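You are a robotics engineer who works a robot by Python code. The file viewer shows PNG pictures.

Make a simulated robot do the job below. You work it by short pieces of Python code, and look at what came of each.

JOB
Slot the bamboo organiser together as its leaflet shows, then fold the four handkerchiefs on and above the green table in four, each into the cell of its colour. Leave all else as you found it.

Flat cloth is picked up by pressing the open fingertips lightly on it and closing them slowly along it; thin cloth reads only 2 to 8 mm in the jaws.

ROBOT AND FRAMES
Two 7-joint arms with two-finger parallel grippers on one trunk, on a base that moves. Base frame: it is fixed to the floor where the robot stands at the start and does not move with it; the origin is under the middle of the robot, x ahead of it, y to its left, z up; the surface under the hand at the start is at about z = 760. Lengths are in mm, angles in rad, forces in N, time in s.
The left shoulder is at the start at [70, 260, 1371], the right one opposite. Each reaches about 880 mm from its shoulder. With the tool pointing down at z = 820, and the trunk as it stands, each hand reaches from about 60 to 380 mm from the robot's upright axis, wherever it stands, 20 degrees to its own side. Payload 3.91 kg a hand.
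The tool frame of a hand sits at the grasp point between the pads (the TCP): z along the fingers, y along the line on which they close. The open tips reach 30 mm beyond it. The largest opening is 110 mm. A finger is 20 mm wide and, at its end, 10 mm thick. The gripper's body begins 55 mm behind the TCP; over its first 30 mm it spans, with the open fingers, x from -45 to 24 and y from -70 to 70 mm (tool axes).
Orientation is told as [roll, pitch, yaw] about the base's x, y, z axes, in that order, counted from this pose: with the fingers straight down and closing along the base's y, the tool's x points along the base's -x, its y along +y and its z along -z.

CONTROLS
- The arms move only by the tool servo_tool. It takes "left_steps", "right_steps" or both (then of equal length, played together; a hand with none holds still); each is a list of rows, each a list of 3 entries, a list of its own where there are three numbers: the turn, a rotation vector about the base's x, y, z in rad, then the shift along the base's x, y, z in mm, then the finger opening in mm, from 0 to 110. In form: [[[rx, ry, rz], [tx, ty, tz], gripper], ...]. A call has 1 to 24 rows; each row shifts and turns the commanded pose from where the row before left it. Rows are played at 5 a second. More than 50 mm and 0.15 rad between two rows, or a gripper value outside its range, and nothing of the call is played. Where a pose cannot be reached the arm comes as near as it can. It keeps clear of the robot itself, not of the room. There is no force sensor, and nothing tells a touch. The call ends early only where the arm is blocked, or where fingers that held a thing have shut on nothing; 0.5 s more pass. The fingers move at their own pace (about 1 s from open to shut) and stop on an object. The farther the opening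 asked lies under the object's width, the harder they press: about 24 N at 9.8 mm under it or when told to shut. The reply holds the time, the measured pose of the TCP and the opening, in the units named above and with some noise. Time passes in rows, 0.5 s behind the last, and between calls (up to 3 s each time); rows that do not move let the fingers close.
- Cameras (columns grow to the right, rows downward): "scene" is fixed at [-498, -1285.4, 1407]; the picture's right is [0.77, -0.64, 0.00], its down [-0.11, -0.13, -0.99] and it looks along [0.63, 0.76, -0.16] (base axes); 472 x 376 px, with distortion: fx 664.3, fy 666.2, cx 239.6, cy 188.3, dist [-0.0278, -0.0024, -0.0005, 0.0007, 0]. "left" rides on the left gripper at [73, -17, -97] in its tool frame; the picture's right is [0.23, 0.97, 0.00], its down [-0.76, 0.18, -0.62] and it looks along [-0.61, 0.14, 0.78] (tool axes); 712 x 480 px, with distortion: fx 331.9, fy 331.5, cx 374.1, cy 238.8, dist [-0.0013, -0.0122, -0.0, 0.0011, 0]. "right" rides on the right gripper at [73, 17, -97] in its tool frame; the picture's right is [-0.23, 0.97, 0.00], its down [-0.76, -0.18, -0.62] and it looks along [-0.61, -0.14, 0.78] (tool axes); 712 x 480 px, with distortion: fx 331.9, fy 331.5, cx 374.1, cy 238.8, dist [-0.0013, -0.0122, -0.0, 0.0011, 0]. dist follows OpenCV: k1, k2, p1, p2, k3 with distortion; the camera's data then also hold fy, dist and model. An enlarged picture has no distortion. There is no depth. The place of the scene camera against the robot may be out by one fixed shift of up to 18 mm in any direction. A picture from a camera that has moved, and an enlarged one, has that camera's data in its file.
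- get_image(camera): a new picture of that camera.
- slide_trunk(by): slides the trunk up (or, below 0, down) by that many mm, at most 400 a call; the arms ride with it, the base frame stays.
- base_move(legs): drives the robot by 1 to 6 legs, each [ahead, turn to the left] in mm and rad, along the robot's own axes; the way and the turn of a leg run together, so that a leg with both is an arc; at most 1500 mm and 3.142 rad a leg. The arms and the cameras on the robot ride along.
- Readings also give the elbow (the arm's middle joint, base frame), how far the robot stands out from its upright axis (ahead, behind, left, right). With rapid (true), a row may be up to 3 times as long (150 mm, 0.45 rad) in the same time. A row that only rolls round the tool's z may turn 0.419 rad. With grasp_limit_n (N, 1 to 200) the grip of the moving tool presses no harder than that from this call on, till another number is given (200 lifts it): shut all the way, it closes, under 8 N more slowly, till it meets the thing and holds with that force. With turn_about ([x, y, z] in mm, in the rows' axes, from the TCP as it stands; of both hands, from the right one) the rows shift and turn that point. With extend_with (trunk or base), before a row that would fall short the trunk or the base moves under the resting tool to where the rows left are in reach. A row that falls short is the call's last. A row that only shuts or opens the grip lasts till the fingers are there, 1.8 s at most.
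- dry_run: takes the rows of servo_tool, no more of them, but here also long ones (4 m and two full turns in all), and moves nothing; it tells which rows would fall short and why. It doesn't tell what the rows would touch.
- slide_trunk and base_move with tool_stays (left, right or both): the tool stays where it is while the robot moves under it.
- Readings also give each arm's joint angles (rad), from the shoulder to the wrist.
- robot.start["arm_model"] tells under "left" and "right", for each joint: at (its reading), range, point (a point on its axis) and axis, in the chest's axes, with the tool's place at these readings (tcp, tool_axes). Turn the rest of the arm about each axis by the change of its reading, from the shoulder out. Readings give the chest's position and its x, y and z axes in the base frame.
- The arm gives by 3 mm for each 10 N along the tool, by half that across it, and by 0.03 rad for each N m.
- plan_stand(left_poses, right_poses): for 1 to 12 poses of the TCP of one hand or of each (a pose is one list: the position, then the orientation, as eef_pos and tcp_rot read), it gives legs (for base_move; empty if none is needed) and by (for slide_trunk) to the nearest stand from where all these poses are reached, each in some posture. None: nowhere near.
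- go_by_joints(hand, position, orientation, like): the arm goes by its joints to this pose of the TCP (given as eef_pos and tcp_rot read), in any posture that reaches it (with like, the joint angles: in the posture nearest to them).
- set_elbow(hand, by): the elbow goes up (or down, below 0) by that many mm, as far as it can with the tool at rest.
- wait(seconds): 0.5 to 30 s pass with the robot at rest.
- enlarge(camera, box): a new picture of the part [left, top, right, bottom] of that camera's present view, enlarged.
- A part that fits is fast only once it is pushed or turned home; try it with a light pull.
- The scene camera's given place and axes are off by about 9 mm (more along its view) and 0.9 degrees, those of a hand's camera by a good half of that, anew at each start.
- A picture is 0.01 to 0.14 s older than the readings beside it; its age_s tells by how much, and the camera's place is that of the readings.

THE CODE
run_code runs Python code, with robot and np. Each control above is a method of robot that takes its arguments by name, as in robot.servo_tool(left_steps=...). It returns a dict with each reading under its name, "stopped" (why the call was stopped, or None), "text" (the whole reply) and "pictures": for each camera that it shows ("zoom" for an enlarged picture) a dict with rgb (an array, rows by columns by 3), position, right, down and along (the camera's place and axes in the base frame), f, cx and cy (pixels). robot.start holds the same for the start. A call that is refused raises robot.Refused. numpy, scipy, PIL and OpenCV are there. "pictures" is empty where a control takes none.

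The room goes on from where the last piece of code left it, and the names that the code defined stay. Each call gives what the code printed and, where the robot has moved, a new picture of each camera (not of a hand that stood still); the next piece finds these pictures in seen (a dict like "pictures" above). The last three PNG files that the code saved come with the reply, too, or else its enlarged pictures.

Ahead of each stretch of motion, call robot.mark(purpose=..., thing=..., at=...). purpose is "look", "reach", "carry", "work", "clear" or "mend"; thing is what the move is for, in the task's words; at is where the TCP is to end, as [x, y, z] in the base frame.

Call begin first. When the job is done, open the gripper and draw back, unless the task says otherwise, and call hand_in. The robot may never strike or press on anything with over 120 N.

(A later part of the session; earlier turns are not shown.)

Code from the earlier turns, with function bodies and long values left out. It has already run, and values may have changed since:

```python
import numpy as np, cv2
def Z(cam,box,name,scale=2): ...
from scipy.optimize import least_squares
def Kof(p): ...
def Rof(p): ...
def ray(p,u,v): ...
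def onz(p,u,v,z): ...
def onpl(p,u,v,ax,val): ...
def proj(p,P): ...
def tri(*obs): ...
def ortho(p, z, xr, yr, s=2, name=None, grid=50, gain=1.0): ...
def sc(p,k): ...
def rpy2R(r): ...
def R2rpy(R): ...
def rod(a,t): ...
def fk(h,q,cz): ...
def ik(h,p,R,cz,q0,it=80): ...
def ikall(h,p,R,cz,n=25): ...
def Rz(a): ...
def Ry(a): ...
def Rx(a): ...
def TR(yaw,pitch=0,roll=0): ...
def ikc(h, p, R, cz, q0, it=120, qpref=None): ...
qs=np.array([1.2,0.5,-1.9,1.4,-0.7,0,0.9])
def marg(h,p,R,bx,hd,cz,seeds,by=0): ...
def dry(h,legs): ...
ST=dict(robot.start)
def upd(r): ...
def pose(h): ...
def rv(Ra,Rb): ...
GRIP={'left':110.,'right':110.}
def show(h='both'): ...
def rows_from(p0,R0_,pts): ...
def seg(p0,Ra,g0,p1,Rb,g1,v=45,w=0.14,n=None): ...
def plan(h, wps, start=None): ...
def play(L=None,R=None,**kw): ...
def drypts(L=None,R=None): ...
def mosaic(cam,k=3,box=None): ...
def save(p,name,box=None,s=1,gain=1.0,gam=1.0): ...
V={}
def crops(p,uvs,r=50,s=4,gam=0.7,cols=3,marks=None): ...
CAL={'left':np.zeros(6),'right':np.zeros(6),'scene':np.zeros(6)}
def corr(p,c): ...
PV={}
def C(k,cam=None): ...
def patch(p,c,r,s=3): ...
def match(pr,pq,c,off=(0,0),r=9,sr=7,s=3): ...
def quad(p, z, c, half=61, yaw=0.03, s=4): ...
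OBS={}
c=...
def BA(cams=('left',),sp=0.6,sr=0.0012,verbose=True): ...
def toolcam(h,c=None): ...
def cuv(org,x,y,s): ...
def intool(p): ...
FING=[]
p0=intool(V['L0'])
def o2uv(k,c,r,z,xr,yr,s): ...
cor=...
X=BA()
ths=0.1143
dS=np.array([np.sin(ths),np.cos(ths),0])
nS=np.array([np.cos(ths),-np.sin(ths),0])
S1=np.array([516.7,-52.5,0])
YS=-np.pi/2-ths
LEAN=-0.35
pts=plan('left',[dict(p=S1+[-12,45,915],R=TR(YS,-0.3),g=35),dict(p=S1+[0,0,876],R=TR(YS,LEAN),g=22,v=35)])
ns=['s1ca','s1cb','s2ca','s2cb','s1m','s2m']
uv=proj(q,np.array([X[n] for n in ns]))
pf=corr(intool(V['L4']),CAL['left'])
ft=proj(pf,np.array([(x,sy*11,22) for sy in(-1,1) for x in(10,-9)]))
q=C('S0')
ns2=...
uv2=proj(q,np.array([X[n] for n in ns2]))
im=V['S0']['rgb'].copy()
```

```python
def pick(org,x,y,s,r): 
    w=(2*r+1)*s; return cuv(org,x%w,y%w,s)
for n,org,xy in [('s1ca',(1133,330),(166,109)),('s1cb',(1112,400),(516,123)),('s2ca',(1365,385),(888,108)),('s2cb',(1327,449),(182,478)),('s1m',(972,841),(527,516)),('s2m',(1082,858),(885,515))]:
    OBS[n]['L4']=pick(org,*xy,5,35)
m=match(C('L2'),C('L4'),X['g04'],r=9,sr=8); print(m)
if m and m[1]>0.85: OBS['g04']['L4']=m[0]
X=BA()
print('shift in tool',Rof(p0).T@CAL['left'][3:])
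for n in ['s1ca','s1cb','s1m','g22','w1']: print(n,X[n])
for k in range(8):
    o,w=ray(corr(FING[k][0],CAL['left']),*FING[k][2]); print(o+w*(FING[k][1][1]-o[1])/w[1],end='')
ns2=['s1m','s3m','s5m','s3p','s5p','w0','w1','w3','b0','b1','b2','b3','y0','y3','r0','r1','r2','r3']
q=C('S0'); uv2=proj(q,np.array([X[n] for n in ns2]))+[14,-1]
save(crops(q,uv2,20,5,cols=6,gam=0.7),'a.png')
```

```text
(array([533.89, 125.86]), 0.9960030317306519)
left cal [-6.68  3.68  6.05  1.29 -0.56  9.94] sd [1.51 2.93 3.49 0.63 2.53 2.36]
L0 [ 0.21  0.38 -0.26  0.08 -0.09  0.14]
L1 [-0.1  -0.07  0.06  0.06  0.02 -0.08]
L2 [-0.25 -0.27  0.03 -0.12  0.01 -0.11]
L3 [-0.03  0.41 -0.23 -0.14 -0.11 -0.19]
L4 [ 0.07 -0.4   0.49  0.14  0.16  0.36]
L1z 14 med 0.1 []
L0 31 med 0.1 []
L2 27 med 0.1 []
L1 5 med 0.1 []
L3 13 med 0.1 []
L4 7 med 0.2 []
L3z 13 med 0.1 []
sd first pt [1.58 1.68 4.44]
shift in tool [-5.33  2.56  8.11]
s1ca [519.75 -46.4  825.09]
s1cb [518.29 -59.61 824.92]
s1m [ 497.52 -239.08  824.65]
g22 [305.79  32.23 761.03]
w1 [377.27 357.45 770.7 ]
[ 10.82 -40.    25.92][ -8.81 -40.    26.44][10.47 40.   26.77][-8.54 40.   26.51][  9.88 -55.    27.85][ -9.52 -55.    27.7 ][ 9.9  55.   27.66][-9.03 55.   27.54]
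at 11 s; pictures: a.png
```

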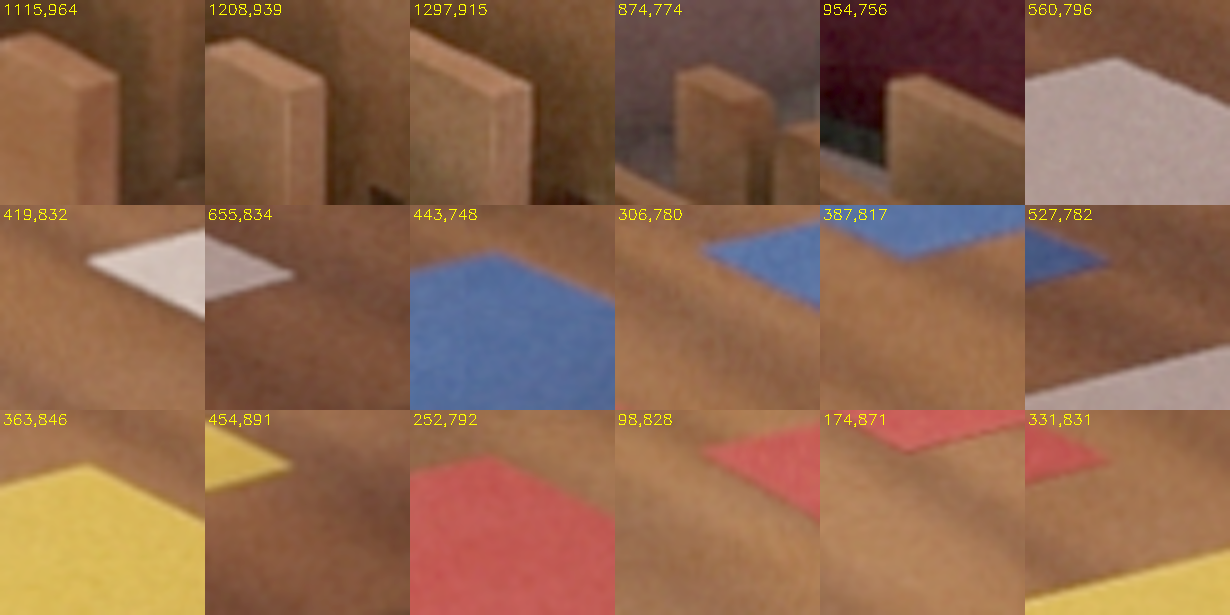

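```python
orgs=[(1115,964),(1208,939),(1297,915),(874,774),(954,756),(560,796),(419,832),(655,834),(443,748),(306,780),(387,817),(527,782),(363,846),(454,891),(252,792),(98,828),(174,871),(331,831)]
xy=[(119,76),(325,79),(531,85),(708,65),(921,73),(1116,57),(83,261),(298,274),(496,250),(696,249),(906,263),(1114,260),(87,463),(295,465),(488,454),(698,454),(909,454),(1114,461)]
for n,o,p in zip(ns2,orgs,xy): OBS[n]['S0']=pick(o,*p,5,20)
import inspect
def BA(cams=('left',),sp=0.6,sr=0.0012,verbose=True):
    names=[n for n in OBS if sum(V[v]['cam'] in cams for v in OBS[n])>=2]
    views=sorted({v.rstrip('z') for n in names for v in OBS[n] if V[v]['cam'] in cams and V[v]['cam']!='scene'})
    X0=np.array([tri(*[(C(v),)+tuple(uv) for v,uv in OBS[n].items() if V[v]['cam'] in cams])[0] for n in names])
    byv={}
    for i,n in enumerate(names):
        for v,uv in OBS[n].items():
            if V[v]['cam'] in cams: byv.setdefault(v,[]).append((i,uv))
    nc=len(cams)*6; nv=len(views)*6
    def res(x,det=False):
        out=[];X=x[nc+nv:].reshape(-1,3);D={}
        for v,l in byv.items():
            cam=V[v]['cam'];ci=cams.index(cam); p=corr(V[v],x[ci*6:ci*6+6]); kk=v.rstrip('z')
            if kk in views: vi=views.index(kk); p=corr(p,x[nc+vi*6:nc+vi*6+6])
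            e=(proj(p,X[[a for a,b in l]])-np.array([b for a,b in l]))/p['f']/(0.0002 if cam=='scene' else 0.0005)
            out.append(e.ravel()); D[v]=[(names[a],round(float(np.linalg.norm(ee)),1)) for (a,b),ee in zip(l,e)]
        if det: return D
        for p,P,uv in FING:
            if p['cam'] in cams:
                ci=cams.index(p['cam']); q=corr(p,x[ci*6:ci*6+6]); out.append((proj(q,P*[0.96,1,0.96])-uv)/p['f']/0.005)
        for i,c in enumerate(cams): out.append(x[i*6:i*6+6]/([.015,.015,.015,12,12,12] if c=='scene' else [.01,.01,.01,5,5,8]))
        out.append((x[nc:nc+nv].reshape(-1,6)/[sr,sr,sr,sp,sp,sp]).ravel())
        return np.concatenate(out)
    x0=np.r_[np.concatenate([CAL[c] for c in cams]),np.concatenate([PV.get(v,np.zeros(6)) for v in views]),X0.ravel()]
    s=least_squares(res,x0,x_scale='jac',loss='soft_l1',f_scale=2.0,max_nfev=40)
    for i,c in enumerate(cams): CAL[c]=s.x[i*6:i*6+6]
    for i,v in enumerate(views): PV[v]=s.x[nc+i*6:nc+i*6+6]
    cov=np.linalg.inv(s.jac.T@s.jac); sd=np.sqrt(np.diag(cov))
    if verbose:
        for i,c in enumerate(cams): print(c,'cal',CAL[c]*[1e3,1e3,1e3,1,1,1],'sd',sd[i*6:i*6+6]*[1e3,1e3,1e3,1,1,1])
        for v in views: print(v,PV[v]*[1e3,1e3,1e3,1,1,1])
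        for v,l in res(s.x,True).items(): print(v,len(l),'med',np.median([b for a,b in l]),[(a,b) for a,b in l if b>3])
        print('sd first pt',sd[nc+nv:nc+nv+3])
    return dict(zip(names,s.x[nc+nv:].reshape(-1,3)))
X=BA(('left','scene'))
for n in X:
    if n[0]!='g' or n=='g22': print(n,X[n])
def fitplate(X):
    A=[];B=[]
    for nm,c in dict(w=(1,-1),b=(1,1),y=(-1,-1),r=(-1,1)).items():
        for k,s in enumerate([(1,1),(-1,1),(-1,-1),(1,-1)]):
            if nm+str(k) in X: A.append(c+s);B.append(X[nm+str(k)])
    A=np.array(A,float);B=np.array(B)
    f=lambda x:((A[:,:2]*x[3]+A[:,2:]*x[4])@Rz(x[2])[:2,:2].T+x[:2]-B[:,:2]).ravel()
    s=least_squares(f,[353,380,0.04,83,60]); print('plate',np.array2string(s.x,precision=4),'z',B[:,2].mean(),'rms',np.sqrt(np.mean(s.fun**2))); return s.x,B[:,2].mean()
PL,PZ=fitplate(X)
```

```text
left cal [-6.87  2.81  6.43  1.38 -1.14 10.85] sd [0.98 2.03 2.12 0.32 0.29 0.51]
scene cal [ -1.2    1.12  -5.88 -12.99   5.06   7.75] sd [1.94 2.95 1.58 5.03 3.41 3.1 ]
L0 [ 0.45  0.35 -0.13  0.22 -0.14  0.14]
L1 [-0.11 -0.12 -0.02  0.2  -0.19 -0.37]
L2 [-0.2  -0.02  0.22  0.05 -0.08 -0.26]
L3 [ 0.01  0.61 -0.38 -0.12 -0.19 -0.25]
L4 [ 0.12 -0.49  0.4   0.12 -0.03  0.18]
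L1z 14 med 0.35 []
L0 31 med 0.3 []
S0 18 med 0.45 []
L2 27 med 0.1 []
L1 5 med 0.1 []
L3 13 med 0.1 []
L4 7 med 0.2 []
L3z 13 med 0.2 []
sd first pt [1.02 0.73 1.11]
w0 [497.68 361.37 770.22]
w1 [377.46 357.39 769.66]
w2 [381.83 237.06 770.31]
w3 [501.94 241.26 770.54]
b0 [491.65 525.93 770.22]
b1 [371.68 522.13 769.52]
b2 [375.95 402.18 769.41]
b3 [495.94 405.85 770.43]
y0 [332.77 355.47 770.03]
y3 [337.05 235.57 770.31]
r0 [326.79 520.55 769.63]
r1 [206.72 516.69 768.74]
r2 [211.18 396.15 769.49]
r3 [331.13 400.49 769.67]
g22 [305.82  32.19 760.23]
s1m [ 497.25 -239.2   823.74]
s2m [ 530.9  -242.82  824.  ]
s3m [ 564.88 -246.73  823.94]
s4m [ 598.42 -250.77  824.07]
s5m [ 632.42 -254.73  823.99]
s3p [607.8  124.16 823.51]
s4p [641.79 120.18 823.12]
s5p [675.21 116.09 823.93]
s1ca [519.65 -46.63 824.09]
s1cb [518.18 -59.83 823.93]
s2ca [553.25 -50.89 823.9 ]
s2cb [551.98 -64.09 823.86]
s1e [536.16 104.03 826.  ]
plate [354.3246 378.8034   0.0349  82.4932  60.0922] z 769.8692387515179 rms 0.1531019073395909
at 11 s; pictures: none, as the robot has not moved
```

```python
q=C('S0')
top=X['s1m']-6*nS
cand=[top-[0,0,h] for h in (0,55,60,65)]
uv=proj(q,np.array(cand))
PC=np.array([PL[0],PL[1],0]); PR=Rz(PL[2])
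hold=[PC+PR@[a*165,b*187,0]+[0,0,z] for a in(-1,0,1) for b in(-1,1) for z in (770,790)]
uh=proj(q,np.array(hold))
save(crops(q,[uv[2]]+list(uh[[1,5,9,3,7]]),35,5,marks=np.r_[uv,uh],gam=0.7),'a.png')
q=C('L1z')
hold=[PC+PR@[a*165+s*3,b*yy,0]+[0,0,z] for a in(-1,0,1) for b in(-1,1) for s in(-1,1) for yy in (187,) for z in (770,786)]
uh=proj(q,np.array(hold))
save(crops(q,c,75,3,marks=uh),'b.png') if False else None
cs=[proj(q,PC+PR@[a*165,b*182,780]) for b in(-1,1) for a in(1,0,-1)]
save(crops(q,cs,75,3,marks=uh),'b.png')
S1=np.array([515.9,-52.9,0])
r=play(plan('left',[dict(p=S1+[0,0,840],R=TR(YS,LEAN)),dict(p=S1+[0,0,818])]))
```

```text
left err [-0.4  0.2 -0.1] [ 0.0079 -0.0009 -0.0009]
left [515.5 -52.7 817.9] [ 0.    -0.342 -1.686] w 21.7 q [ 1.19 -0.14 -2.21  0.89 -0.59  0.2   1.09] elb [407.0, 182.0, 1216.0] cz 1371.8 t 11.5
at 12 s; pictures: scene, left, a.png, b.png
```

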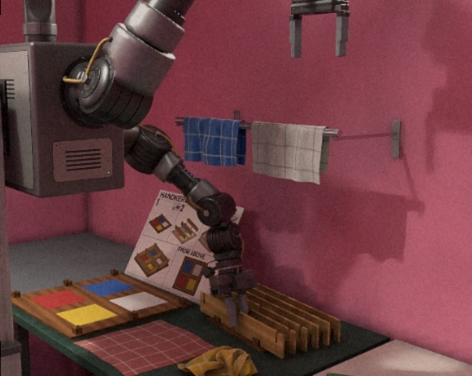

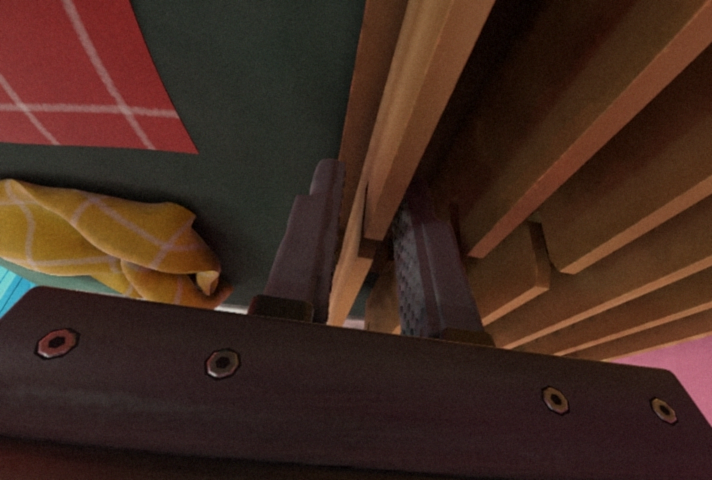

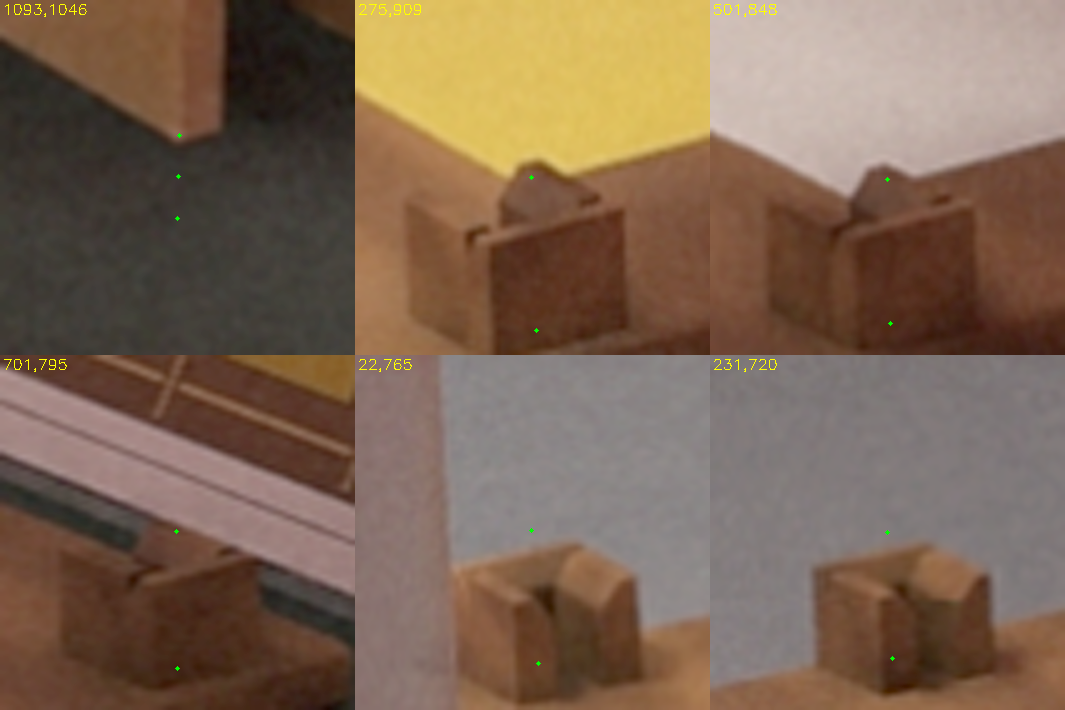

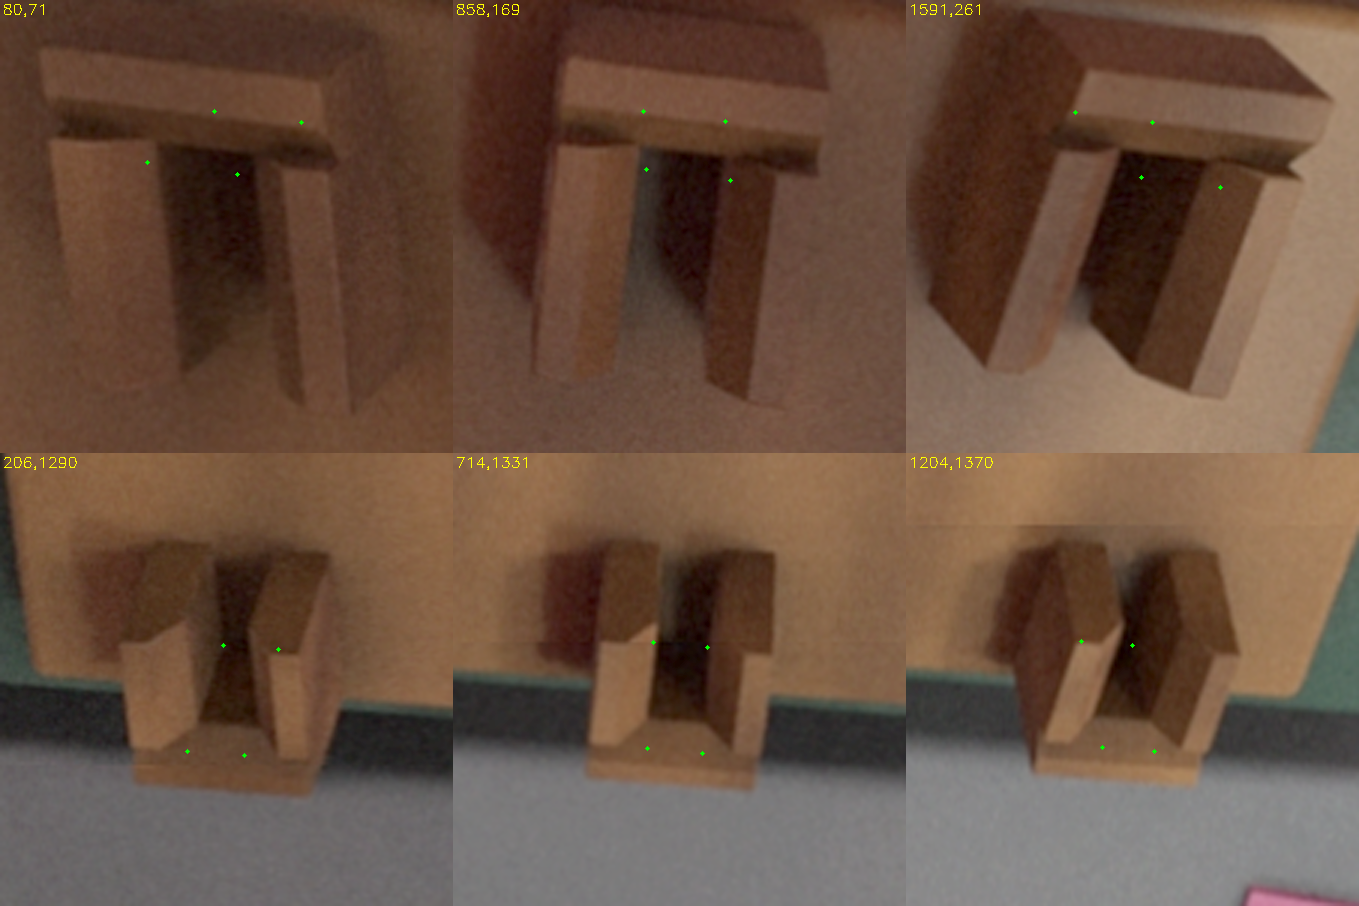

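```python
def grip(h,g,n=1,**kw):
    r=upd(robot.servo_tool(**{h+'_steps':[[[0,0,0],[0,0,0],g]]*n},**kw)); GRIP[h]=g; show(h); return r
grip('left',0)
pg,Rg=pose('left')
# slat frame: origin bottom centre, axes (n, d, z)
def target(pg,Rg,Sc,ths_,Tc,yawT):
    dR=Rz(yawT+ths_); return Tc+dR@(pg-Sc), dR@Rg
Sc=S1+[0,0,768.0]
Tc=PC+PR@[-165,0,0]+[0,0,769.6]
pt,Rt=target(pg,Rg,Sc,ths,Tc,PL[2]); print(pt,R2rpy(Rt))
pts=plan('left',[dict(p=pg+[0,0,25],v=25),dict(p=pg+[-15,10,62],v=40),dict(p=pt+[25,-35,62],R=Rt,v=45),dict(p=pt+[0,0,32],v=30)])
drypts(pts+plan('left',[dict(p=pt)],start=pts[-1][:2]))
robot.mark(purpose='carry',thing='first slat with slots up',at=pt.tolist())
r=play(pts)
V['L5']=mosaic('left',3,[0,0,712,330]); save(V['L5'],'a.png',s=0.7,gam=0.8)
V['S2']=mosaic('scene',6,[0,250,110,345]); save(V['S2'],'b.png',s=1.5,gam=0.7)
```

```text
left [515.7 -53.1 817.7] [ 0.    -0.342 -1.679] w 5.8 q [ 1.19 -0.14 -2.2   0.89 -0.59  0.2   1.09] elb [407.0, 183.0, 1216.0] cz 1371.8 t 12.3
[189.26 372.81 819.3 ] [ 0.   -0.34 -1.53]
every row is in reach
left err [ 0.44  0.49 -0.4 ] [-0.0069 -0.0022 -0.0035]
left [189.7 373.3 850.9] [ 0.002 -0.349 -1.534] w 5.8 q [ 0.87  1.31 -2.14  2.09 -0.24 -0.34  0.36] elb [154.0, 619.0, 1279.0] cz 1371.5 t 16.0
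at 16 s; pictures: scene, left, a.png, b.png
```

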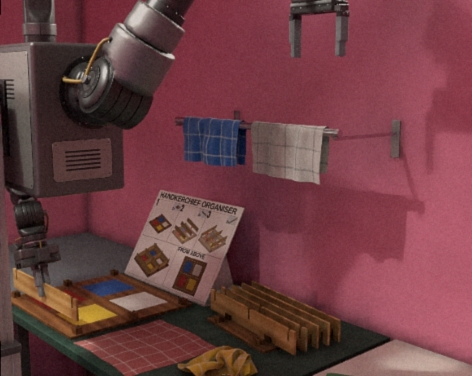

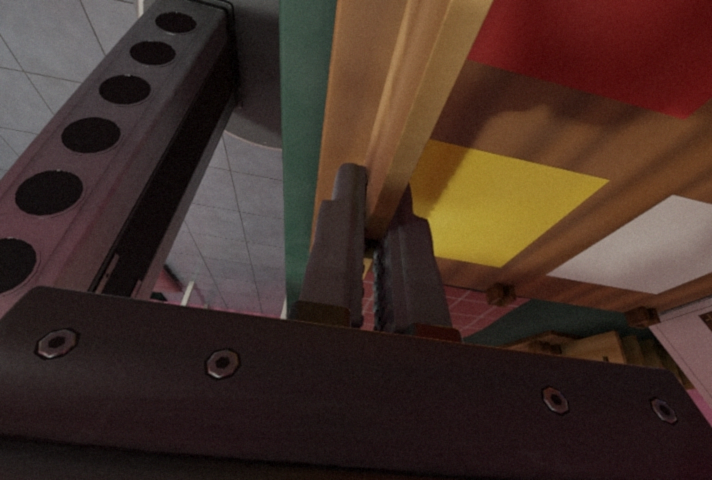

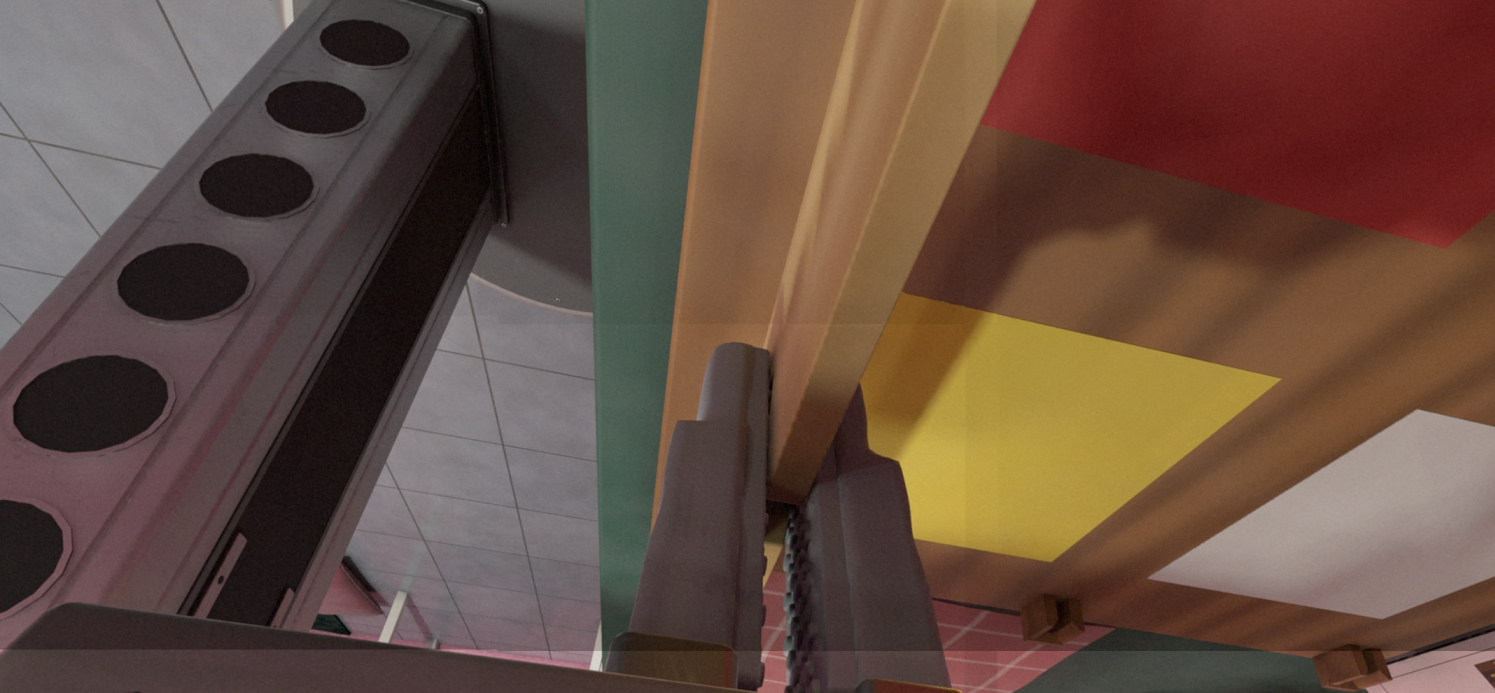

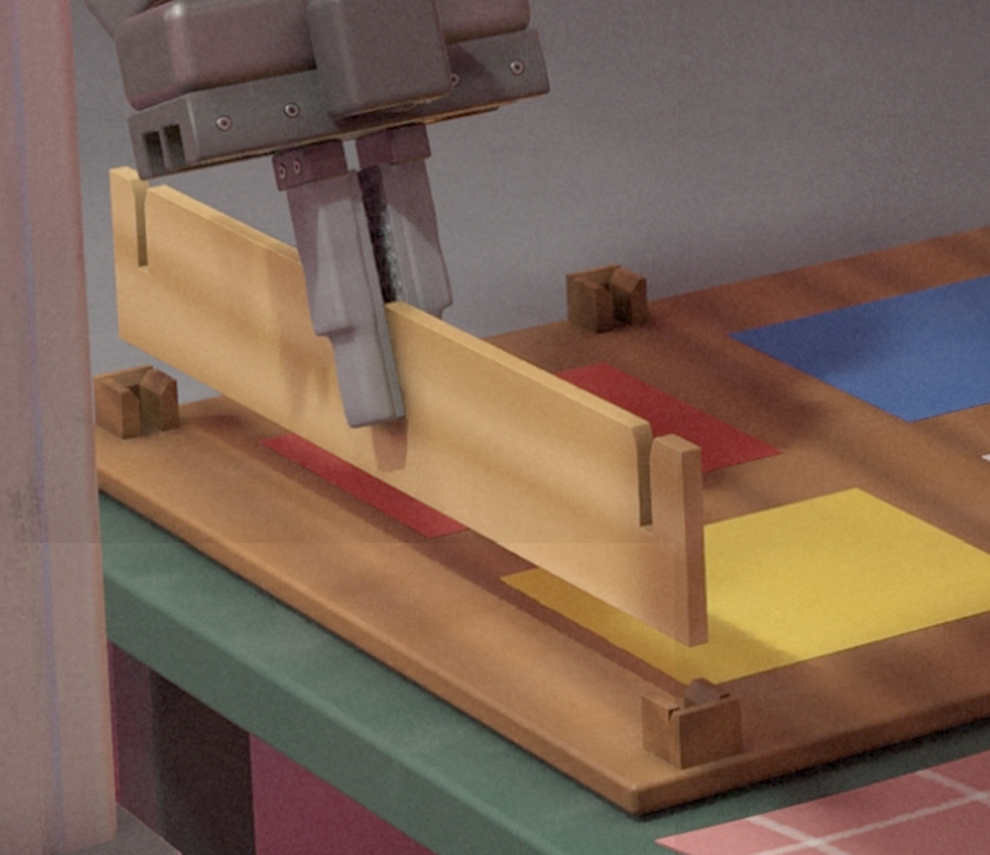

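```python
def slatpts(Tc,yaw,dz=0,H=56):
    R=Rz(yaw); return np.array([Tc+R@[a,b*187,z+dz] for b in(-1,1) for z in(0,H) for a in(-3,3)])
def plate_pts():
    out={}
    for nm,c in dict(w=(1,-1),b=(1,1),y=(-1,-1),r=(-1,1)).items():
        for k,s in enumerate([(1,1),(-1,1),(-1,-1),(1,-1)]):
            out[nm+str(k)]=PC+PR@[c[0]*82.5+s[0]*60.1,c[1]*82.5+s[1]*60.1,769.87]
    return out
PP=plate_pts()
q=C('S2'); sp=slatpts(Tc,PL[2],31.6); uv=proj(q,sp)
save(crops(q,uv[[0,2,4,6]],20,7,cols=4,marks=uv,gam=0.7),'a.png')
def platecheck(k,names=None,ref='L1z'):
    out=[]
    for n in names or PP:
        m=match(C(ref),C(k),PP[n],r=7,sr=4)
        if m and m[1]>0.93:
            P=onz(C(k),*m[0],769.87); print(n,(P-PP[n])[:2],round(m[1],3)); out.append((n,m[0]))
    return out
o5=platecheck('L5')
# slat top edges in the tool frame
q=corr(intool(V['L5']),CAL['left'])
pn,Rn=pose('left')
E=np.array([Sc+dS*t+nS*a+[0,0,56] for t in np.arange(10,90,10) for a in(-3,3)]); Et=(E-pg)@Rg
im=V['L5']['rgb'].copy()
for u in proj(q,Et): cv2.circle(im,(int(round(u[0])),int(round(u[1]))),2,(0,255,0),-1)
save(im,'b.png',box=[900,0,1600,800],gam=0.7)
```

```text
w1 [ 1.57 -1.03] 0.998
w2 [ 1.6  -2.22] 0.994
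w3 [ 3.15 -2.48] 0.991
y0 [ 1.39 -1.05] 0.996
y3 [ 1.43 -2.13] 0.99
at 16 s; pictures: a.png, b.png
```

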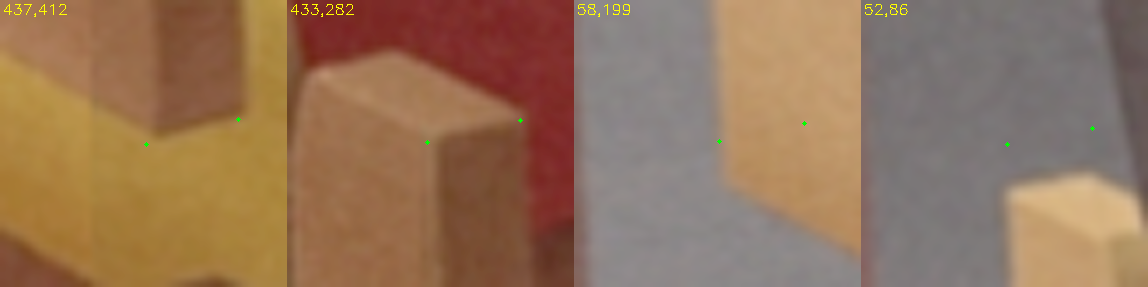

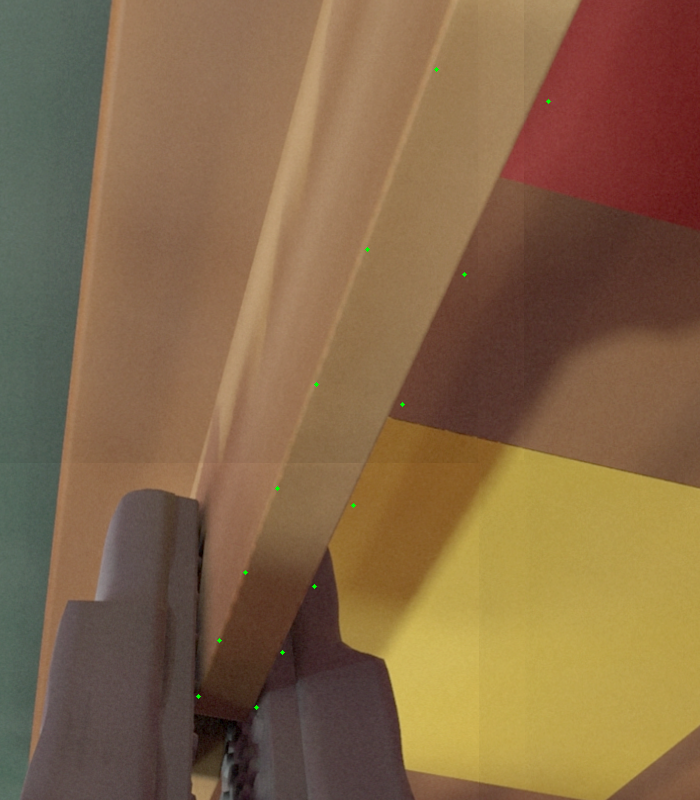

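```python
r=play(plan('left',[dict(p=pt+[0.3,0,18],R=Rt,v=15),dict(p=pt+[0.3,0,-2],v=5)]))
V['S3']=mosaic('scene',6,[0,270,110,345]); 
q=C('S3'); uv=proj(q,slatpts(Tc,PL[2],0))
save(crops(q,uv[[0,2,4,6]],20,7,cols=4,marks=uv,gam=0.7),'a.png'); save(V['S3'],'b.png',s=1.5,gam=0.7)
```

```text
left err [-0.06 -0.21  3.2 ] [-0.      0.     -0.0012]
left [189.5 372.6 820.5] [ 0.    -0.342 -1.531] w 5.8 q [ 0.8   1.24 -2.14  2.   -0.18 -0.32  0.35] elb [165.0, 609.0, 1256.0] cz 1371.7 t 17.5
at 17 s; pictures: scene, left, a.png, b.png
```

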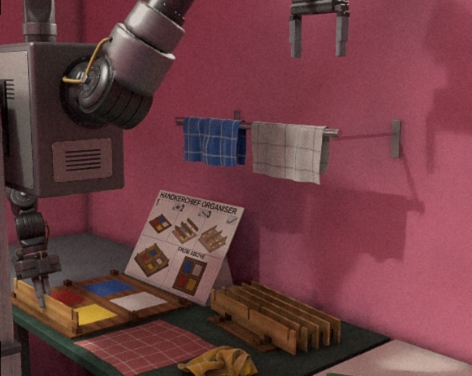

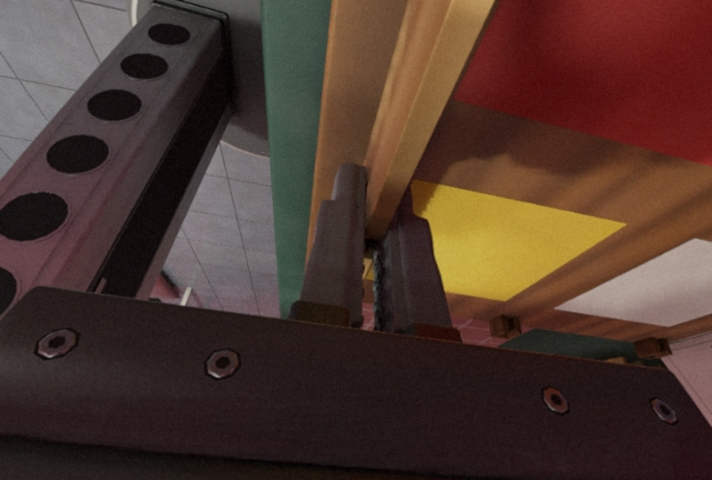

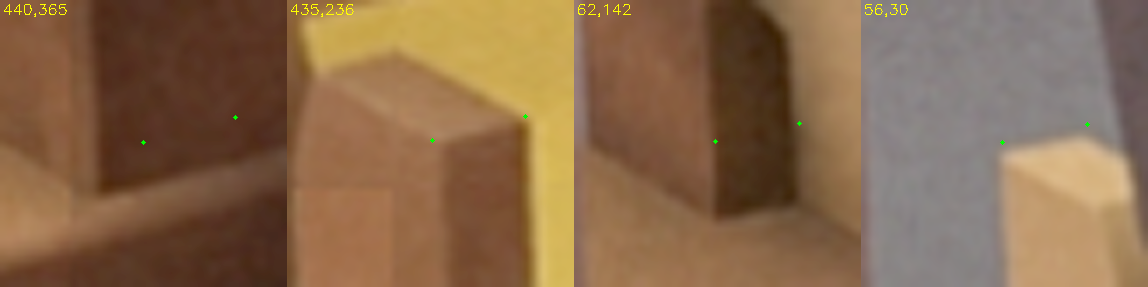

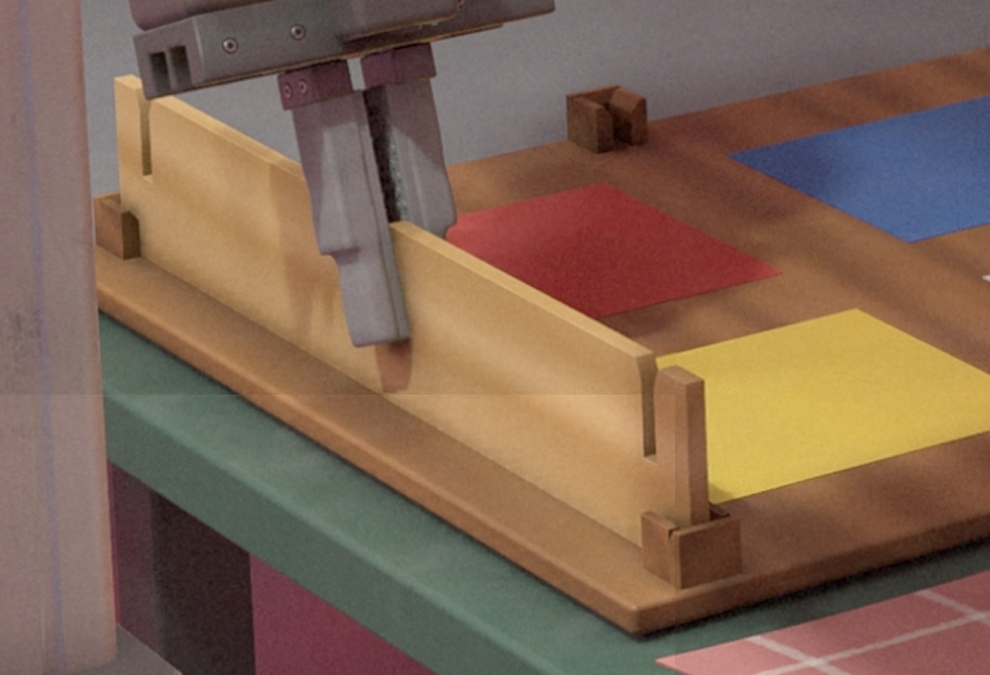

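```python
robot.mark(purpose='work',thing='first slat with slots up',at=pt.tolist())
z=lambda d,g=0:[[0,0,0],[0,0,d],g]
r=upd(robot.servo_tool(left_steps=[z(-5),z(0),z(0),z(5),z(5.5)])); show('left')
V['S3']=mosaic('scene',6,[0,270,110,345]); 
q=C('S3'); uv=proj(q,slatpts(Tc,PL[2],0))
save(crops(q,uv[[0,2,4,6]],20,7,cols=4,marks=uv,gam=0.7),'a.png'); save(V['S3'],'b.png',s=1.5,gam=0.7)
```

```text
left [189.6 372.3 822.2] [-0.002 -0.339 -1.531] w 5.8 q [ 0.8   1.24 -2.13  2.01 -0.19 -0.33  0.35] elb [165.0, 610.0, 1257.0] cz 1371.3 t 18.9
at 19 s; pictures: scene, a.png, b.png
```

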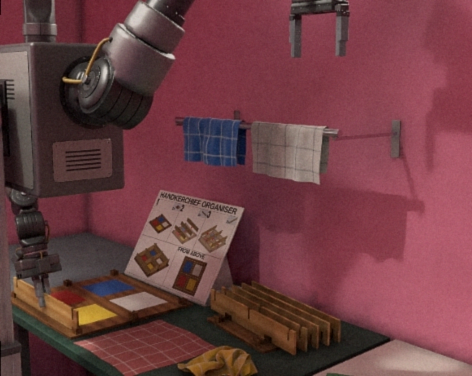

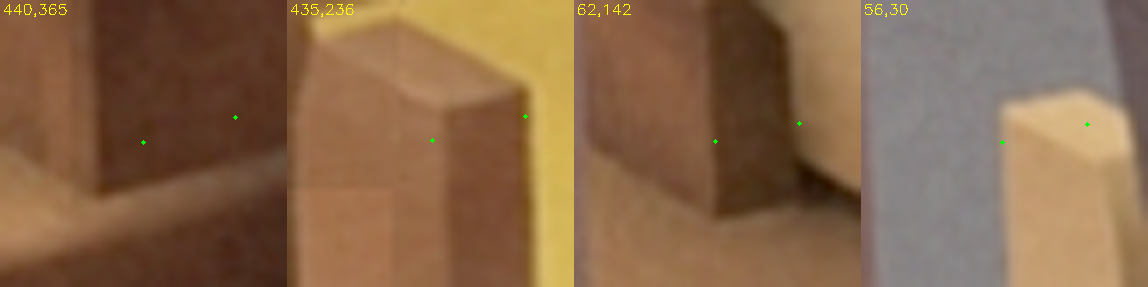

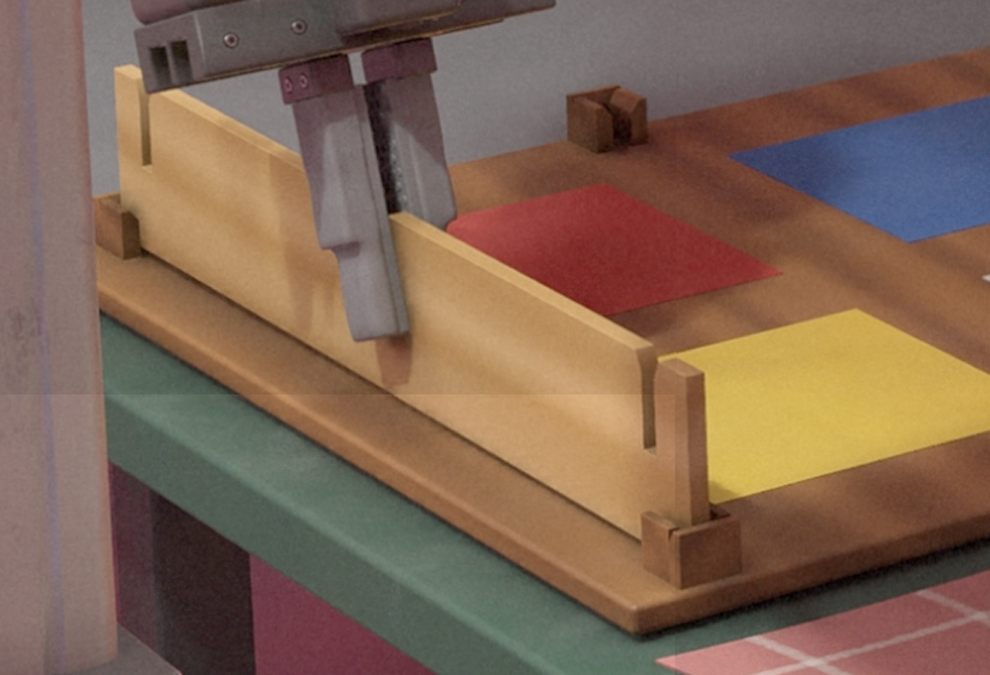

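```python
r=upd(robot.servo_tool(left_steps=[z(-5),z(-5),z(-5),z(0)])); show('left')
V['S3']=mosaic('scene',6,[0,270,110,345]); q=C('S3'); a=crops(q,uv[[0,2,4,6]],20,7,cols=4,marks=uv,gam=0.7)
zp=ST['left_eef_pos'][2]
up=zp+2.5-807.8
r=upd(robot.servo_tool(left_steps=[z(up/2),z(up/2)])); show('left')
V['S3']=mosaic('scene',6,[0,270,110,345]); q=C('S3'); b=crops(q,uv[[0,2,4,6]],20,7,cols=4,marks=uv,gam=0.7)
save(np.vstack([a,b]),'a.png'); print('cmd z',807.8+up)
```

```text
left [189.6 372.1 815.3] [ 0.    -0.34  -1.532] w 5.9 q [ 0.79  1.23 -2.13  1.98 -0.17 -0.32  0.35] elb [166.0, 607.0, 1252.0] cz 1371.6 t 20.0
left [189.5 372.1 818.3] [-0.002 -0.339 -1.529] w 5.8 q [ 0.79  1.23 -2.12  2.   -0.18 -0.33  0.35] elb [165.0, 608.0, 1254.0] cz 1371.3 t 20.9
cmd z 817.8
at 21 s; pictures: scene, left, a.png
```

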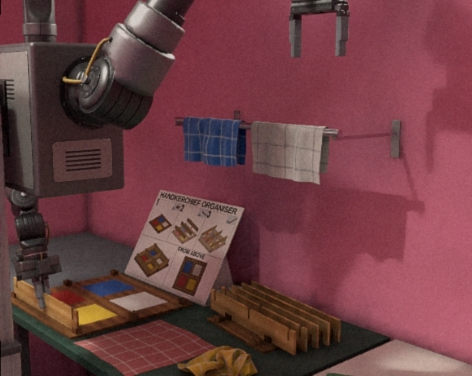

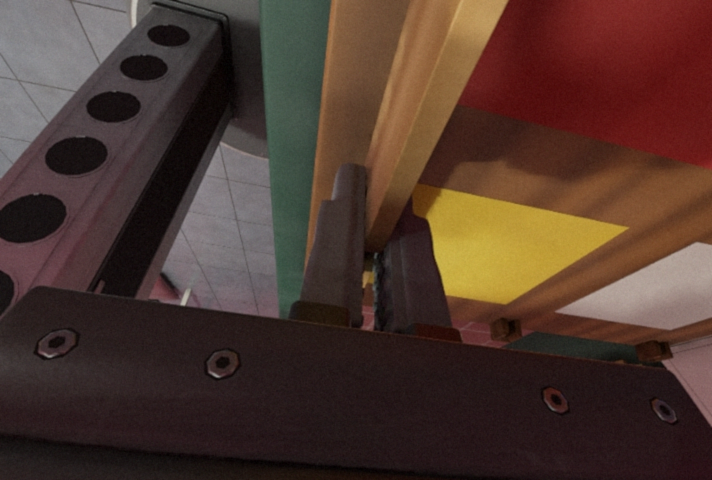

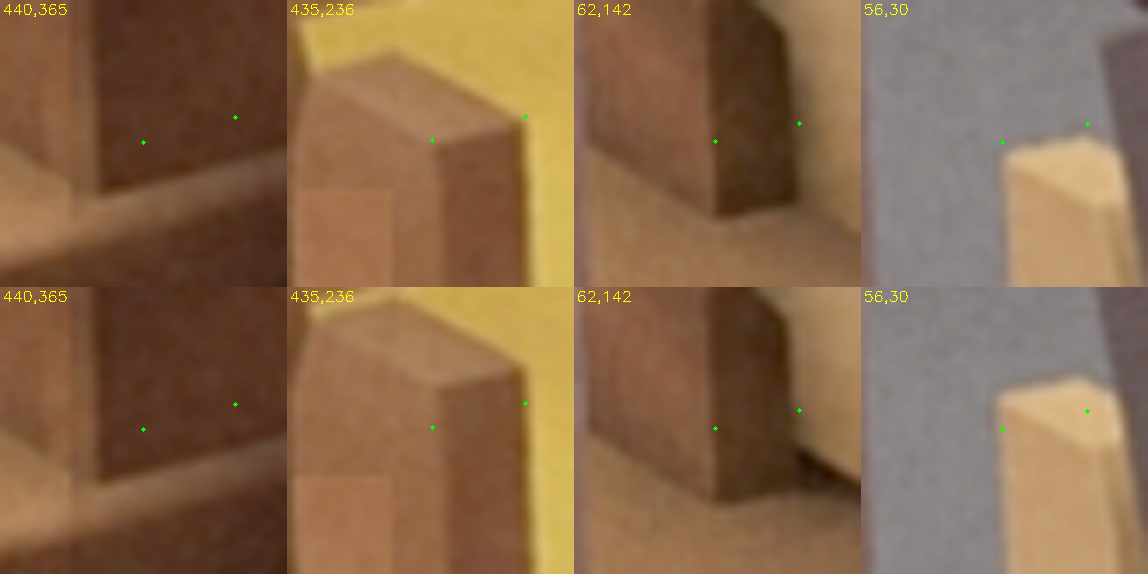

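```python
CMD={'left':(np.array([189.6,372.3,817.8]),pose('left')[1]),'right':pose('right')}
def plan(h,wps,start=None):
    p,R=start[:2] if start else CMD[h]; g=start[2] if start and len(start)>2 else GRIP[h]; pts=[]
    for w in wps:
        s=seg(p,R,g,w.get('p',p),w.get('R',R),w.get('g',g),w.get('v',45),w.get('w',0.14),w.get('n'))
        pts+=s; p,R,g=s[-1]
    return pts
def sync(h): CMD[h]=pose(h)
def play(L=None,R=None,**kw):
    P={h:x for h,x in (('left',L),('right',R)) if x}
    n=max(len(x) for x in P.values())
    rows={}
    for h in P:
        P[h]=P[h]+[P[h][-1]]*(n-len(P[h])); rows[h]=rows_from(*CMD[h],P[h])
    for i in range(0,n,24):
        r=upd(robot.servo_tool(**{h+'_steps':x[i:i+24] for h,x in rows.items()},**kw))
        for h in rows: e=P[h][i:i+24][-1]; GRIP[h]=e[2]; CMD[h]=(np.array(e[0]),e[1])
        if r['stopped']:
            print(r['text'])
            for h in rows: sync(h)
            break
    for h,x in P.items():
        p,Rm=pose(h); print(h,'err',p-x[-1][0],np.array2string(rv(x[-1][1],Rm),precision=4)); show(h)
    return r
def drypts(L=None,R=None):
    P={h:x for h,x in (('left',L),('right',R)) if x}
    n=max(len(x) for x in P.values()); st=int(np.ceil(n/24))
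    rows={}
    for h,x in P.items():
        x=x+[x[-1]]*(n-len(x)); x=x[::-1][::st][::-1]; rows[h+'_steps']=rows_from(*CMD[h],x)
    r=robot.dry_run(**rows); print('DRY:',r['text'])
p_=CMD['left'][0]
play(plan('left',[dict(p=p_+[0,0,-4],n=1)]))
robot.mark(purpose='clear',thing='first slat with slots up',at=(p_+[0,0,60]).tolist())
play(plan('left',[dict(g=22,n=1)]))
seeds=[qs]
for cz in (1260,1220,1180,1150):
  for pit in (-0.35,-0.45):
    poses=[('s2',(550,-57,818),-1.685),('s3',(584,-61,818),-1.685),('mid',(354,379,818),-1.53),('midup',(354,379,885),-1.53),('farup',(519,385,885),-1.53),('s4',(625,0,818),-1.685),('s5',(659,-3,818),-1.685),('s6',(693,-7,818),-1.685),('s6b',(696,15,818),-1.685),('xr',(425,216,818),-3.106),('xrup',(425,216,890),-3.106),('xmup',(420,381,890),-3.106),('xlup',(414,546,890),-3.106)]
    print(cz,pit,' '.join('%s %.2f'%(nm,marg('left',p,TR(yaw,pit),0,0,cz,seeds)[0]) for nm,p,yaw in poses))
```

```text
left err [ 0.  -0.1  1.6] [-0.001 -0.     0.   ]
left [189.6 372.2 815.4] [-0.002 -0.34  -1.529] w 5.8 q [ 0.82  1.22 -2.17  1.99 -0.16 -0.32  0.36] elb [170.0, 607.0, 1253.0] cz 1370.3 t 21.5
left err [0.3 0.  0.4] [-0.001 -0.     0.   ]
left [189.9 372.3 814.2] [-0.002 -0.34  -1.529] w 21.8 q [ 0.82  1.22 -2.17  1.98 -0.16 -0.32  0.36] elb [170.0, 607.0, 1252.0] cz 1370.2 t 22.3
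1260 -0.35 s2 0.35 s3 0.25 mid 0.53 midup 0.39 farup 0.52 s4 0.29 s5 0.01 s6 -9.00 s6b -9.00 xr 0.39 xrup 0.38 xmup 0.28 xlup 0.18
1260 -0.45 s2 0.41 s3 0.32 mid 0.58 midup 0.43 farup 0.56 s4 0.35 s5 0.12 s6 -9.00 s6b -9.00 xr 0.37 xrup 0.37 xmup 0.25 xlup 0.13
1220 -0.35 s2 0.38 s3 0.29 mid 0.45 midup 0.32 farup 0.48 s4 0.35 s5 0.20 s6 -9.00 s6b -9.00 xr 0.38 xrup 0.38 xmup 0.25 xlup 0.12
1220 -0.45 s2 0.44 s3 0.36 mid 0.49 midup 0.36 farup 0.52 s4 0.41 s5 0.26 s6 -9.00 s6b -9.00 xr 0.37 xrup 0.36 xmup 0.22 xlup 0.08
1180 -0.35 s2 0.39 s3 0.32 mid 0.37 midup 0.26 farup 0.44 s4 0.39 s5 0.25 s6 -0.13 s6b -0.06 xr 0.38 xrup 0.38 xmup 0.22 xlup 0.07
1180 -0.45 s2 0.46 s3 0.39 mid 0.41 midup 0.31 farup 0.48 s4 0.45 s5 0.31 s6 -0.01 s6b 0.05 xr 0.37 xrup 0.36 xmup 0.20 xlup 0.03
1150 -0.35 s2 0.40 s3 0.34 mid 0.32 midup 0.23 farup 0.41 s4 0.41 s5 0.28 s6 -0.01 s6b 0.04 xr 0.38 xrup 0.37 xmup 0.20 xlup 0.03
1150 -0.45 s2 0.47 s3 0.40 mid 0.36 midup 0.27 farup 0.45 s4 0.47 s5 0.34 s6 0.11 s6b 0.15 xr 0.36 xrup 0.36 xmup 0.18 xlup -0.00
at 22 s; pictures: scene, left
```

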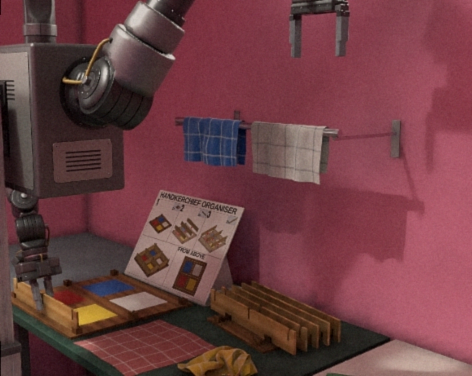

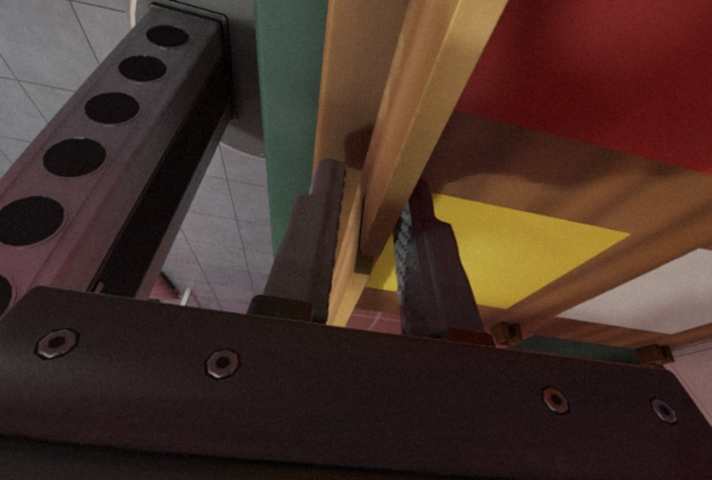

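```python
for cz in (1200,1165):
    poses=[('xl',(280,541,818),0.035),('xlup',(280,541,890),0.035),('xm',(286,377,818),0.035),('xmup',(286,377,890),0.035),('via',(450,250,890),-0.8)]
    print(cz,' '.join('%s %.2f'%(nm,marg('left',p,TR(yaw,-0.35),0,0,cz,[qs,np.array([0.8,1.5,-1.8,2.1,-0.5,-0.3,1.8])])[0]) for nm,p,yaw in poses))
def slatc(i): return np.array([515.9,-52.9,0])+nS*34*(i-1)
p_=CMD['left'][0]
pts=plan('left',[dict(p=p_+[0,0,40],v=40),dict(p=p_+[30,-30,75]),dict(p=slatc(2)+[-40,60,900],R=TR(YS,LEAN))])
drypts(pts)
play(pts)
robot.mark(purpose='reach',thing='second slat with slots up',at=(slatc(2)+[0,0,818]).tolist())
r=upd(robot.slide_trunk(by=-200,tool_stays='left')); show(); print(r['text'])
```

```text
1200 xl 0.32 xlup 0.20 xm -0.03 xmup -0.23 via 0.28
1165 xl 0.26 xlup 0.16 xm -0.13 xmup -9.00 via 0.24
DRY: every row is in reach
left err [0.12 0.68 0.  ] [-0.0007  0.0029  0.0031]
left [509.8   3.9 900. ] [-0.003 -0.351 -1.681] w 21.8 q [ 1.28  0.14 -1.9   1.31 -0.84 -0.01  1.03] elb [430.0, 285.0, 1251.9] cz 1371.7 t 25.6
left [510.4   3.5 900.2] [-0.002 -0.349 -1.681] w 21.8 q [ 1.61  0.23 -1.72  1.65 -1.09  0.12  1.33] elb [445.0, 316.0, 1183.0] cz 1171.3 t 29.3
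right [ 476.8 -341.9 1269.4] [0. 0. 0.] w 110.0 q [ 2.75  0.41 -2.52  1.53 -1.46  1.01  2.21] elb [229.0, -396.0, 1488.0] cz 1171.3 t 29.3
t: 29.3
left_eef_pos: [510.4, 3.5, 900.2]
left_tcp_rot: [-0.002, -0.349, -1.681]
left_width: 21.8
left_joint angles: [1.613, 0.229, -1.716, 1.649, -1.093, 0.119, 1.335]
left_elbow: [445.0, 316.0, 1183.0]
right_eef_pos: [476.8, -341.9, 1269.4]
right_tcp_rot: [0.0, 0.0, 0.0]
right_width: 110.0
right_joint angles: [2.747, 0.414, -2.519, 1.529, -1.457, 1.012, 2.213]
right_elbow: [229.0, -396.0, 1488.0]
trunk travel left (down, up): [-681.0, 259.0]
robot x, y, heading: [-0.4, 1.3, -0.003]
stands out: [570.0, 280.0, 380.0, 480.0]
chest position: [0.3, -0.2, 1171.3]
chest axes: [[1.0, 0.0, -0.0002], [0.0, 1.0, 0.0001], [0.0002, -0.0001, 1.0]]
at 29 s; pictures: scene, right, left
```

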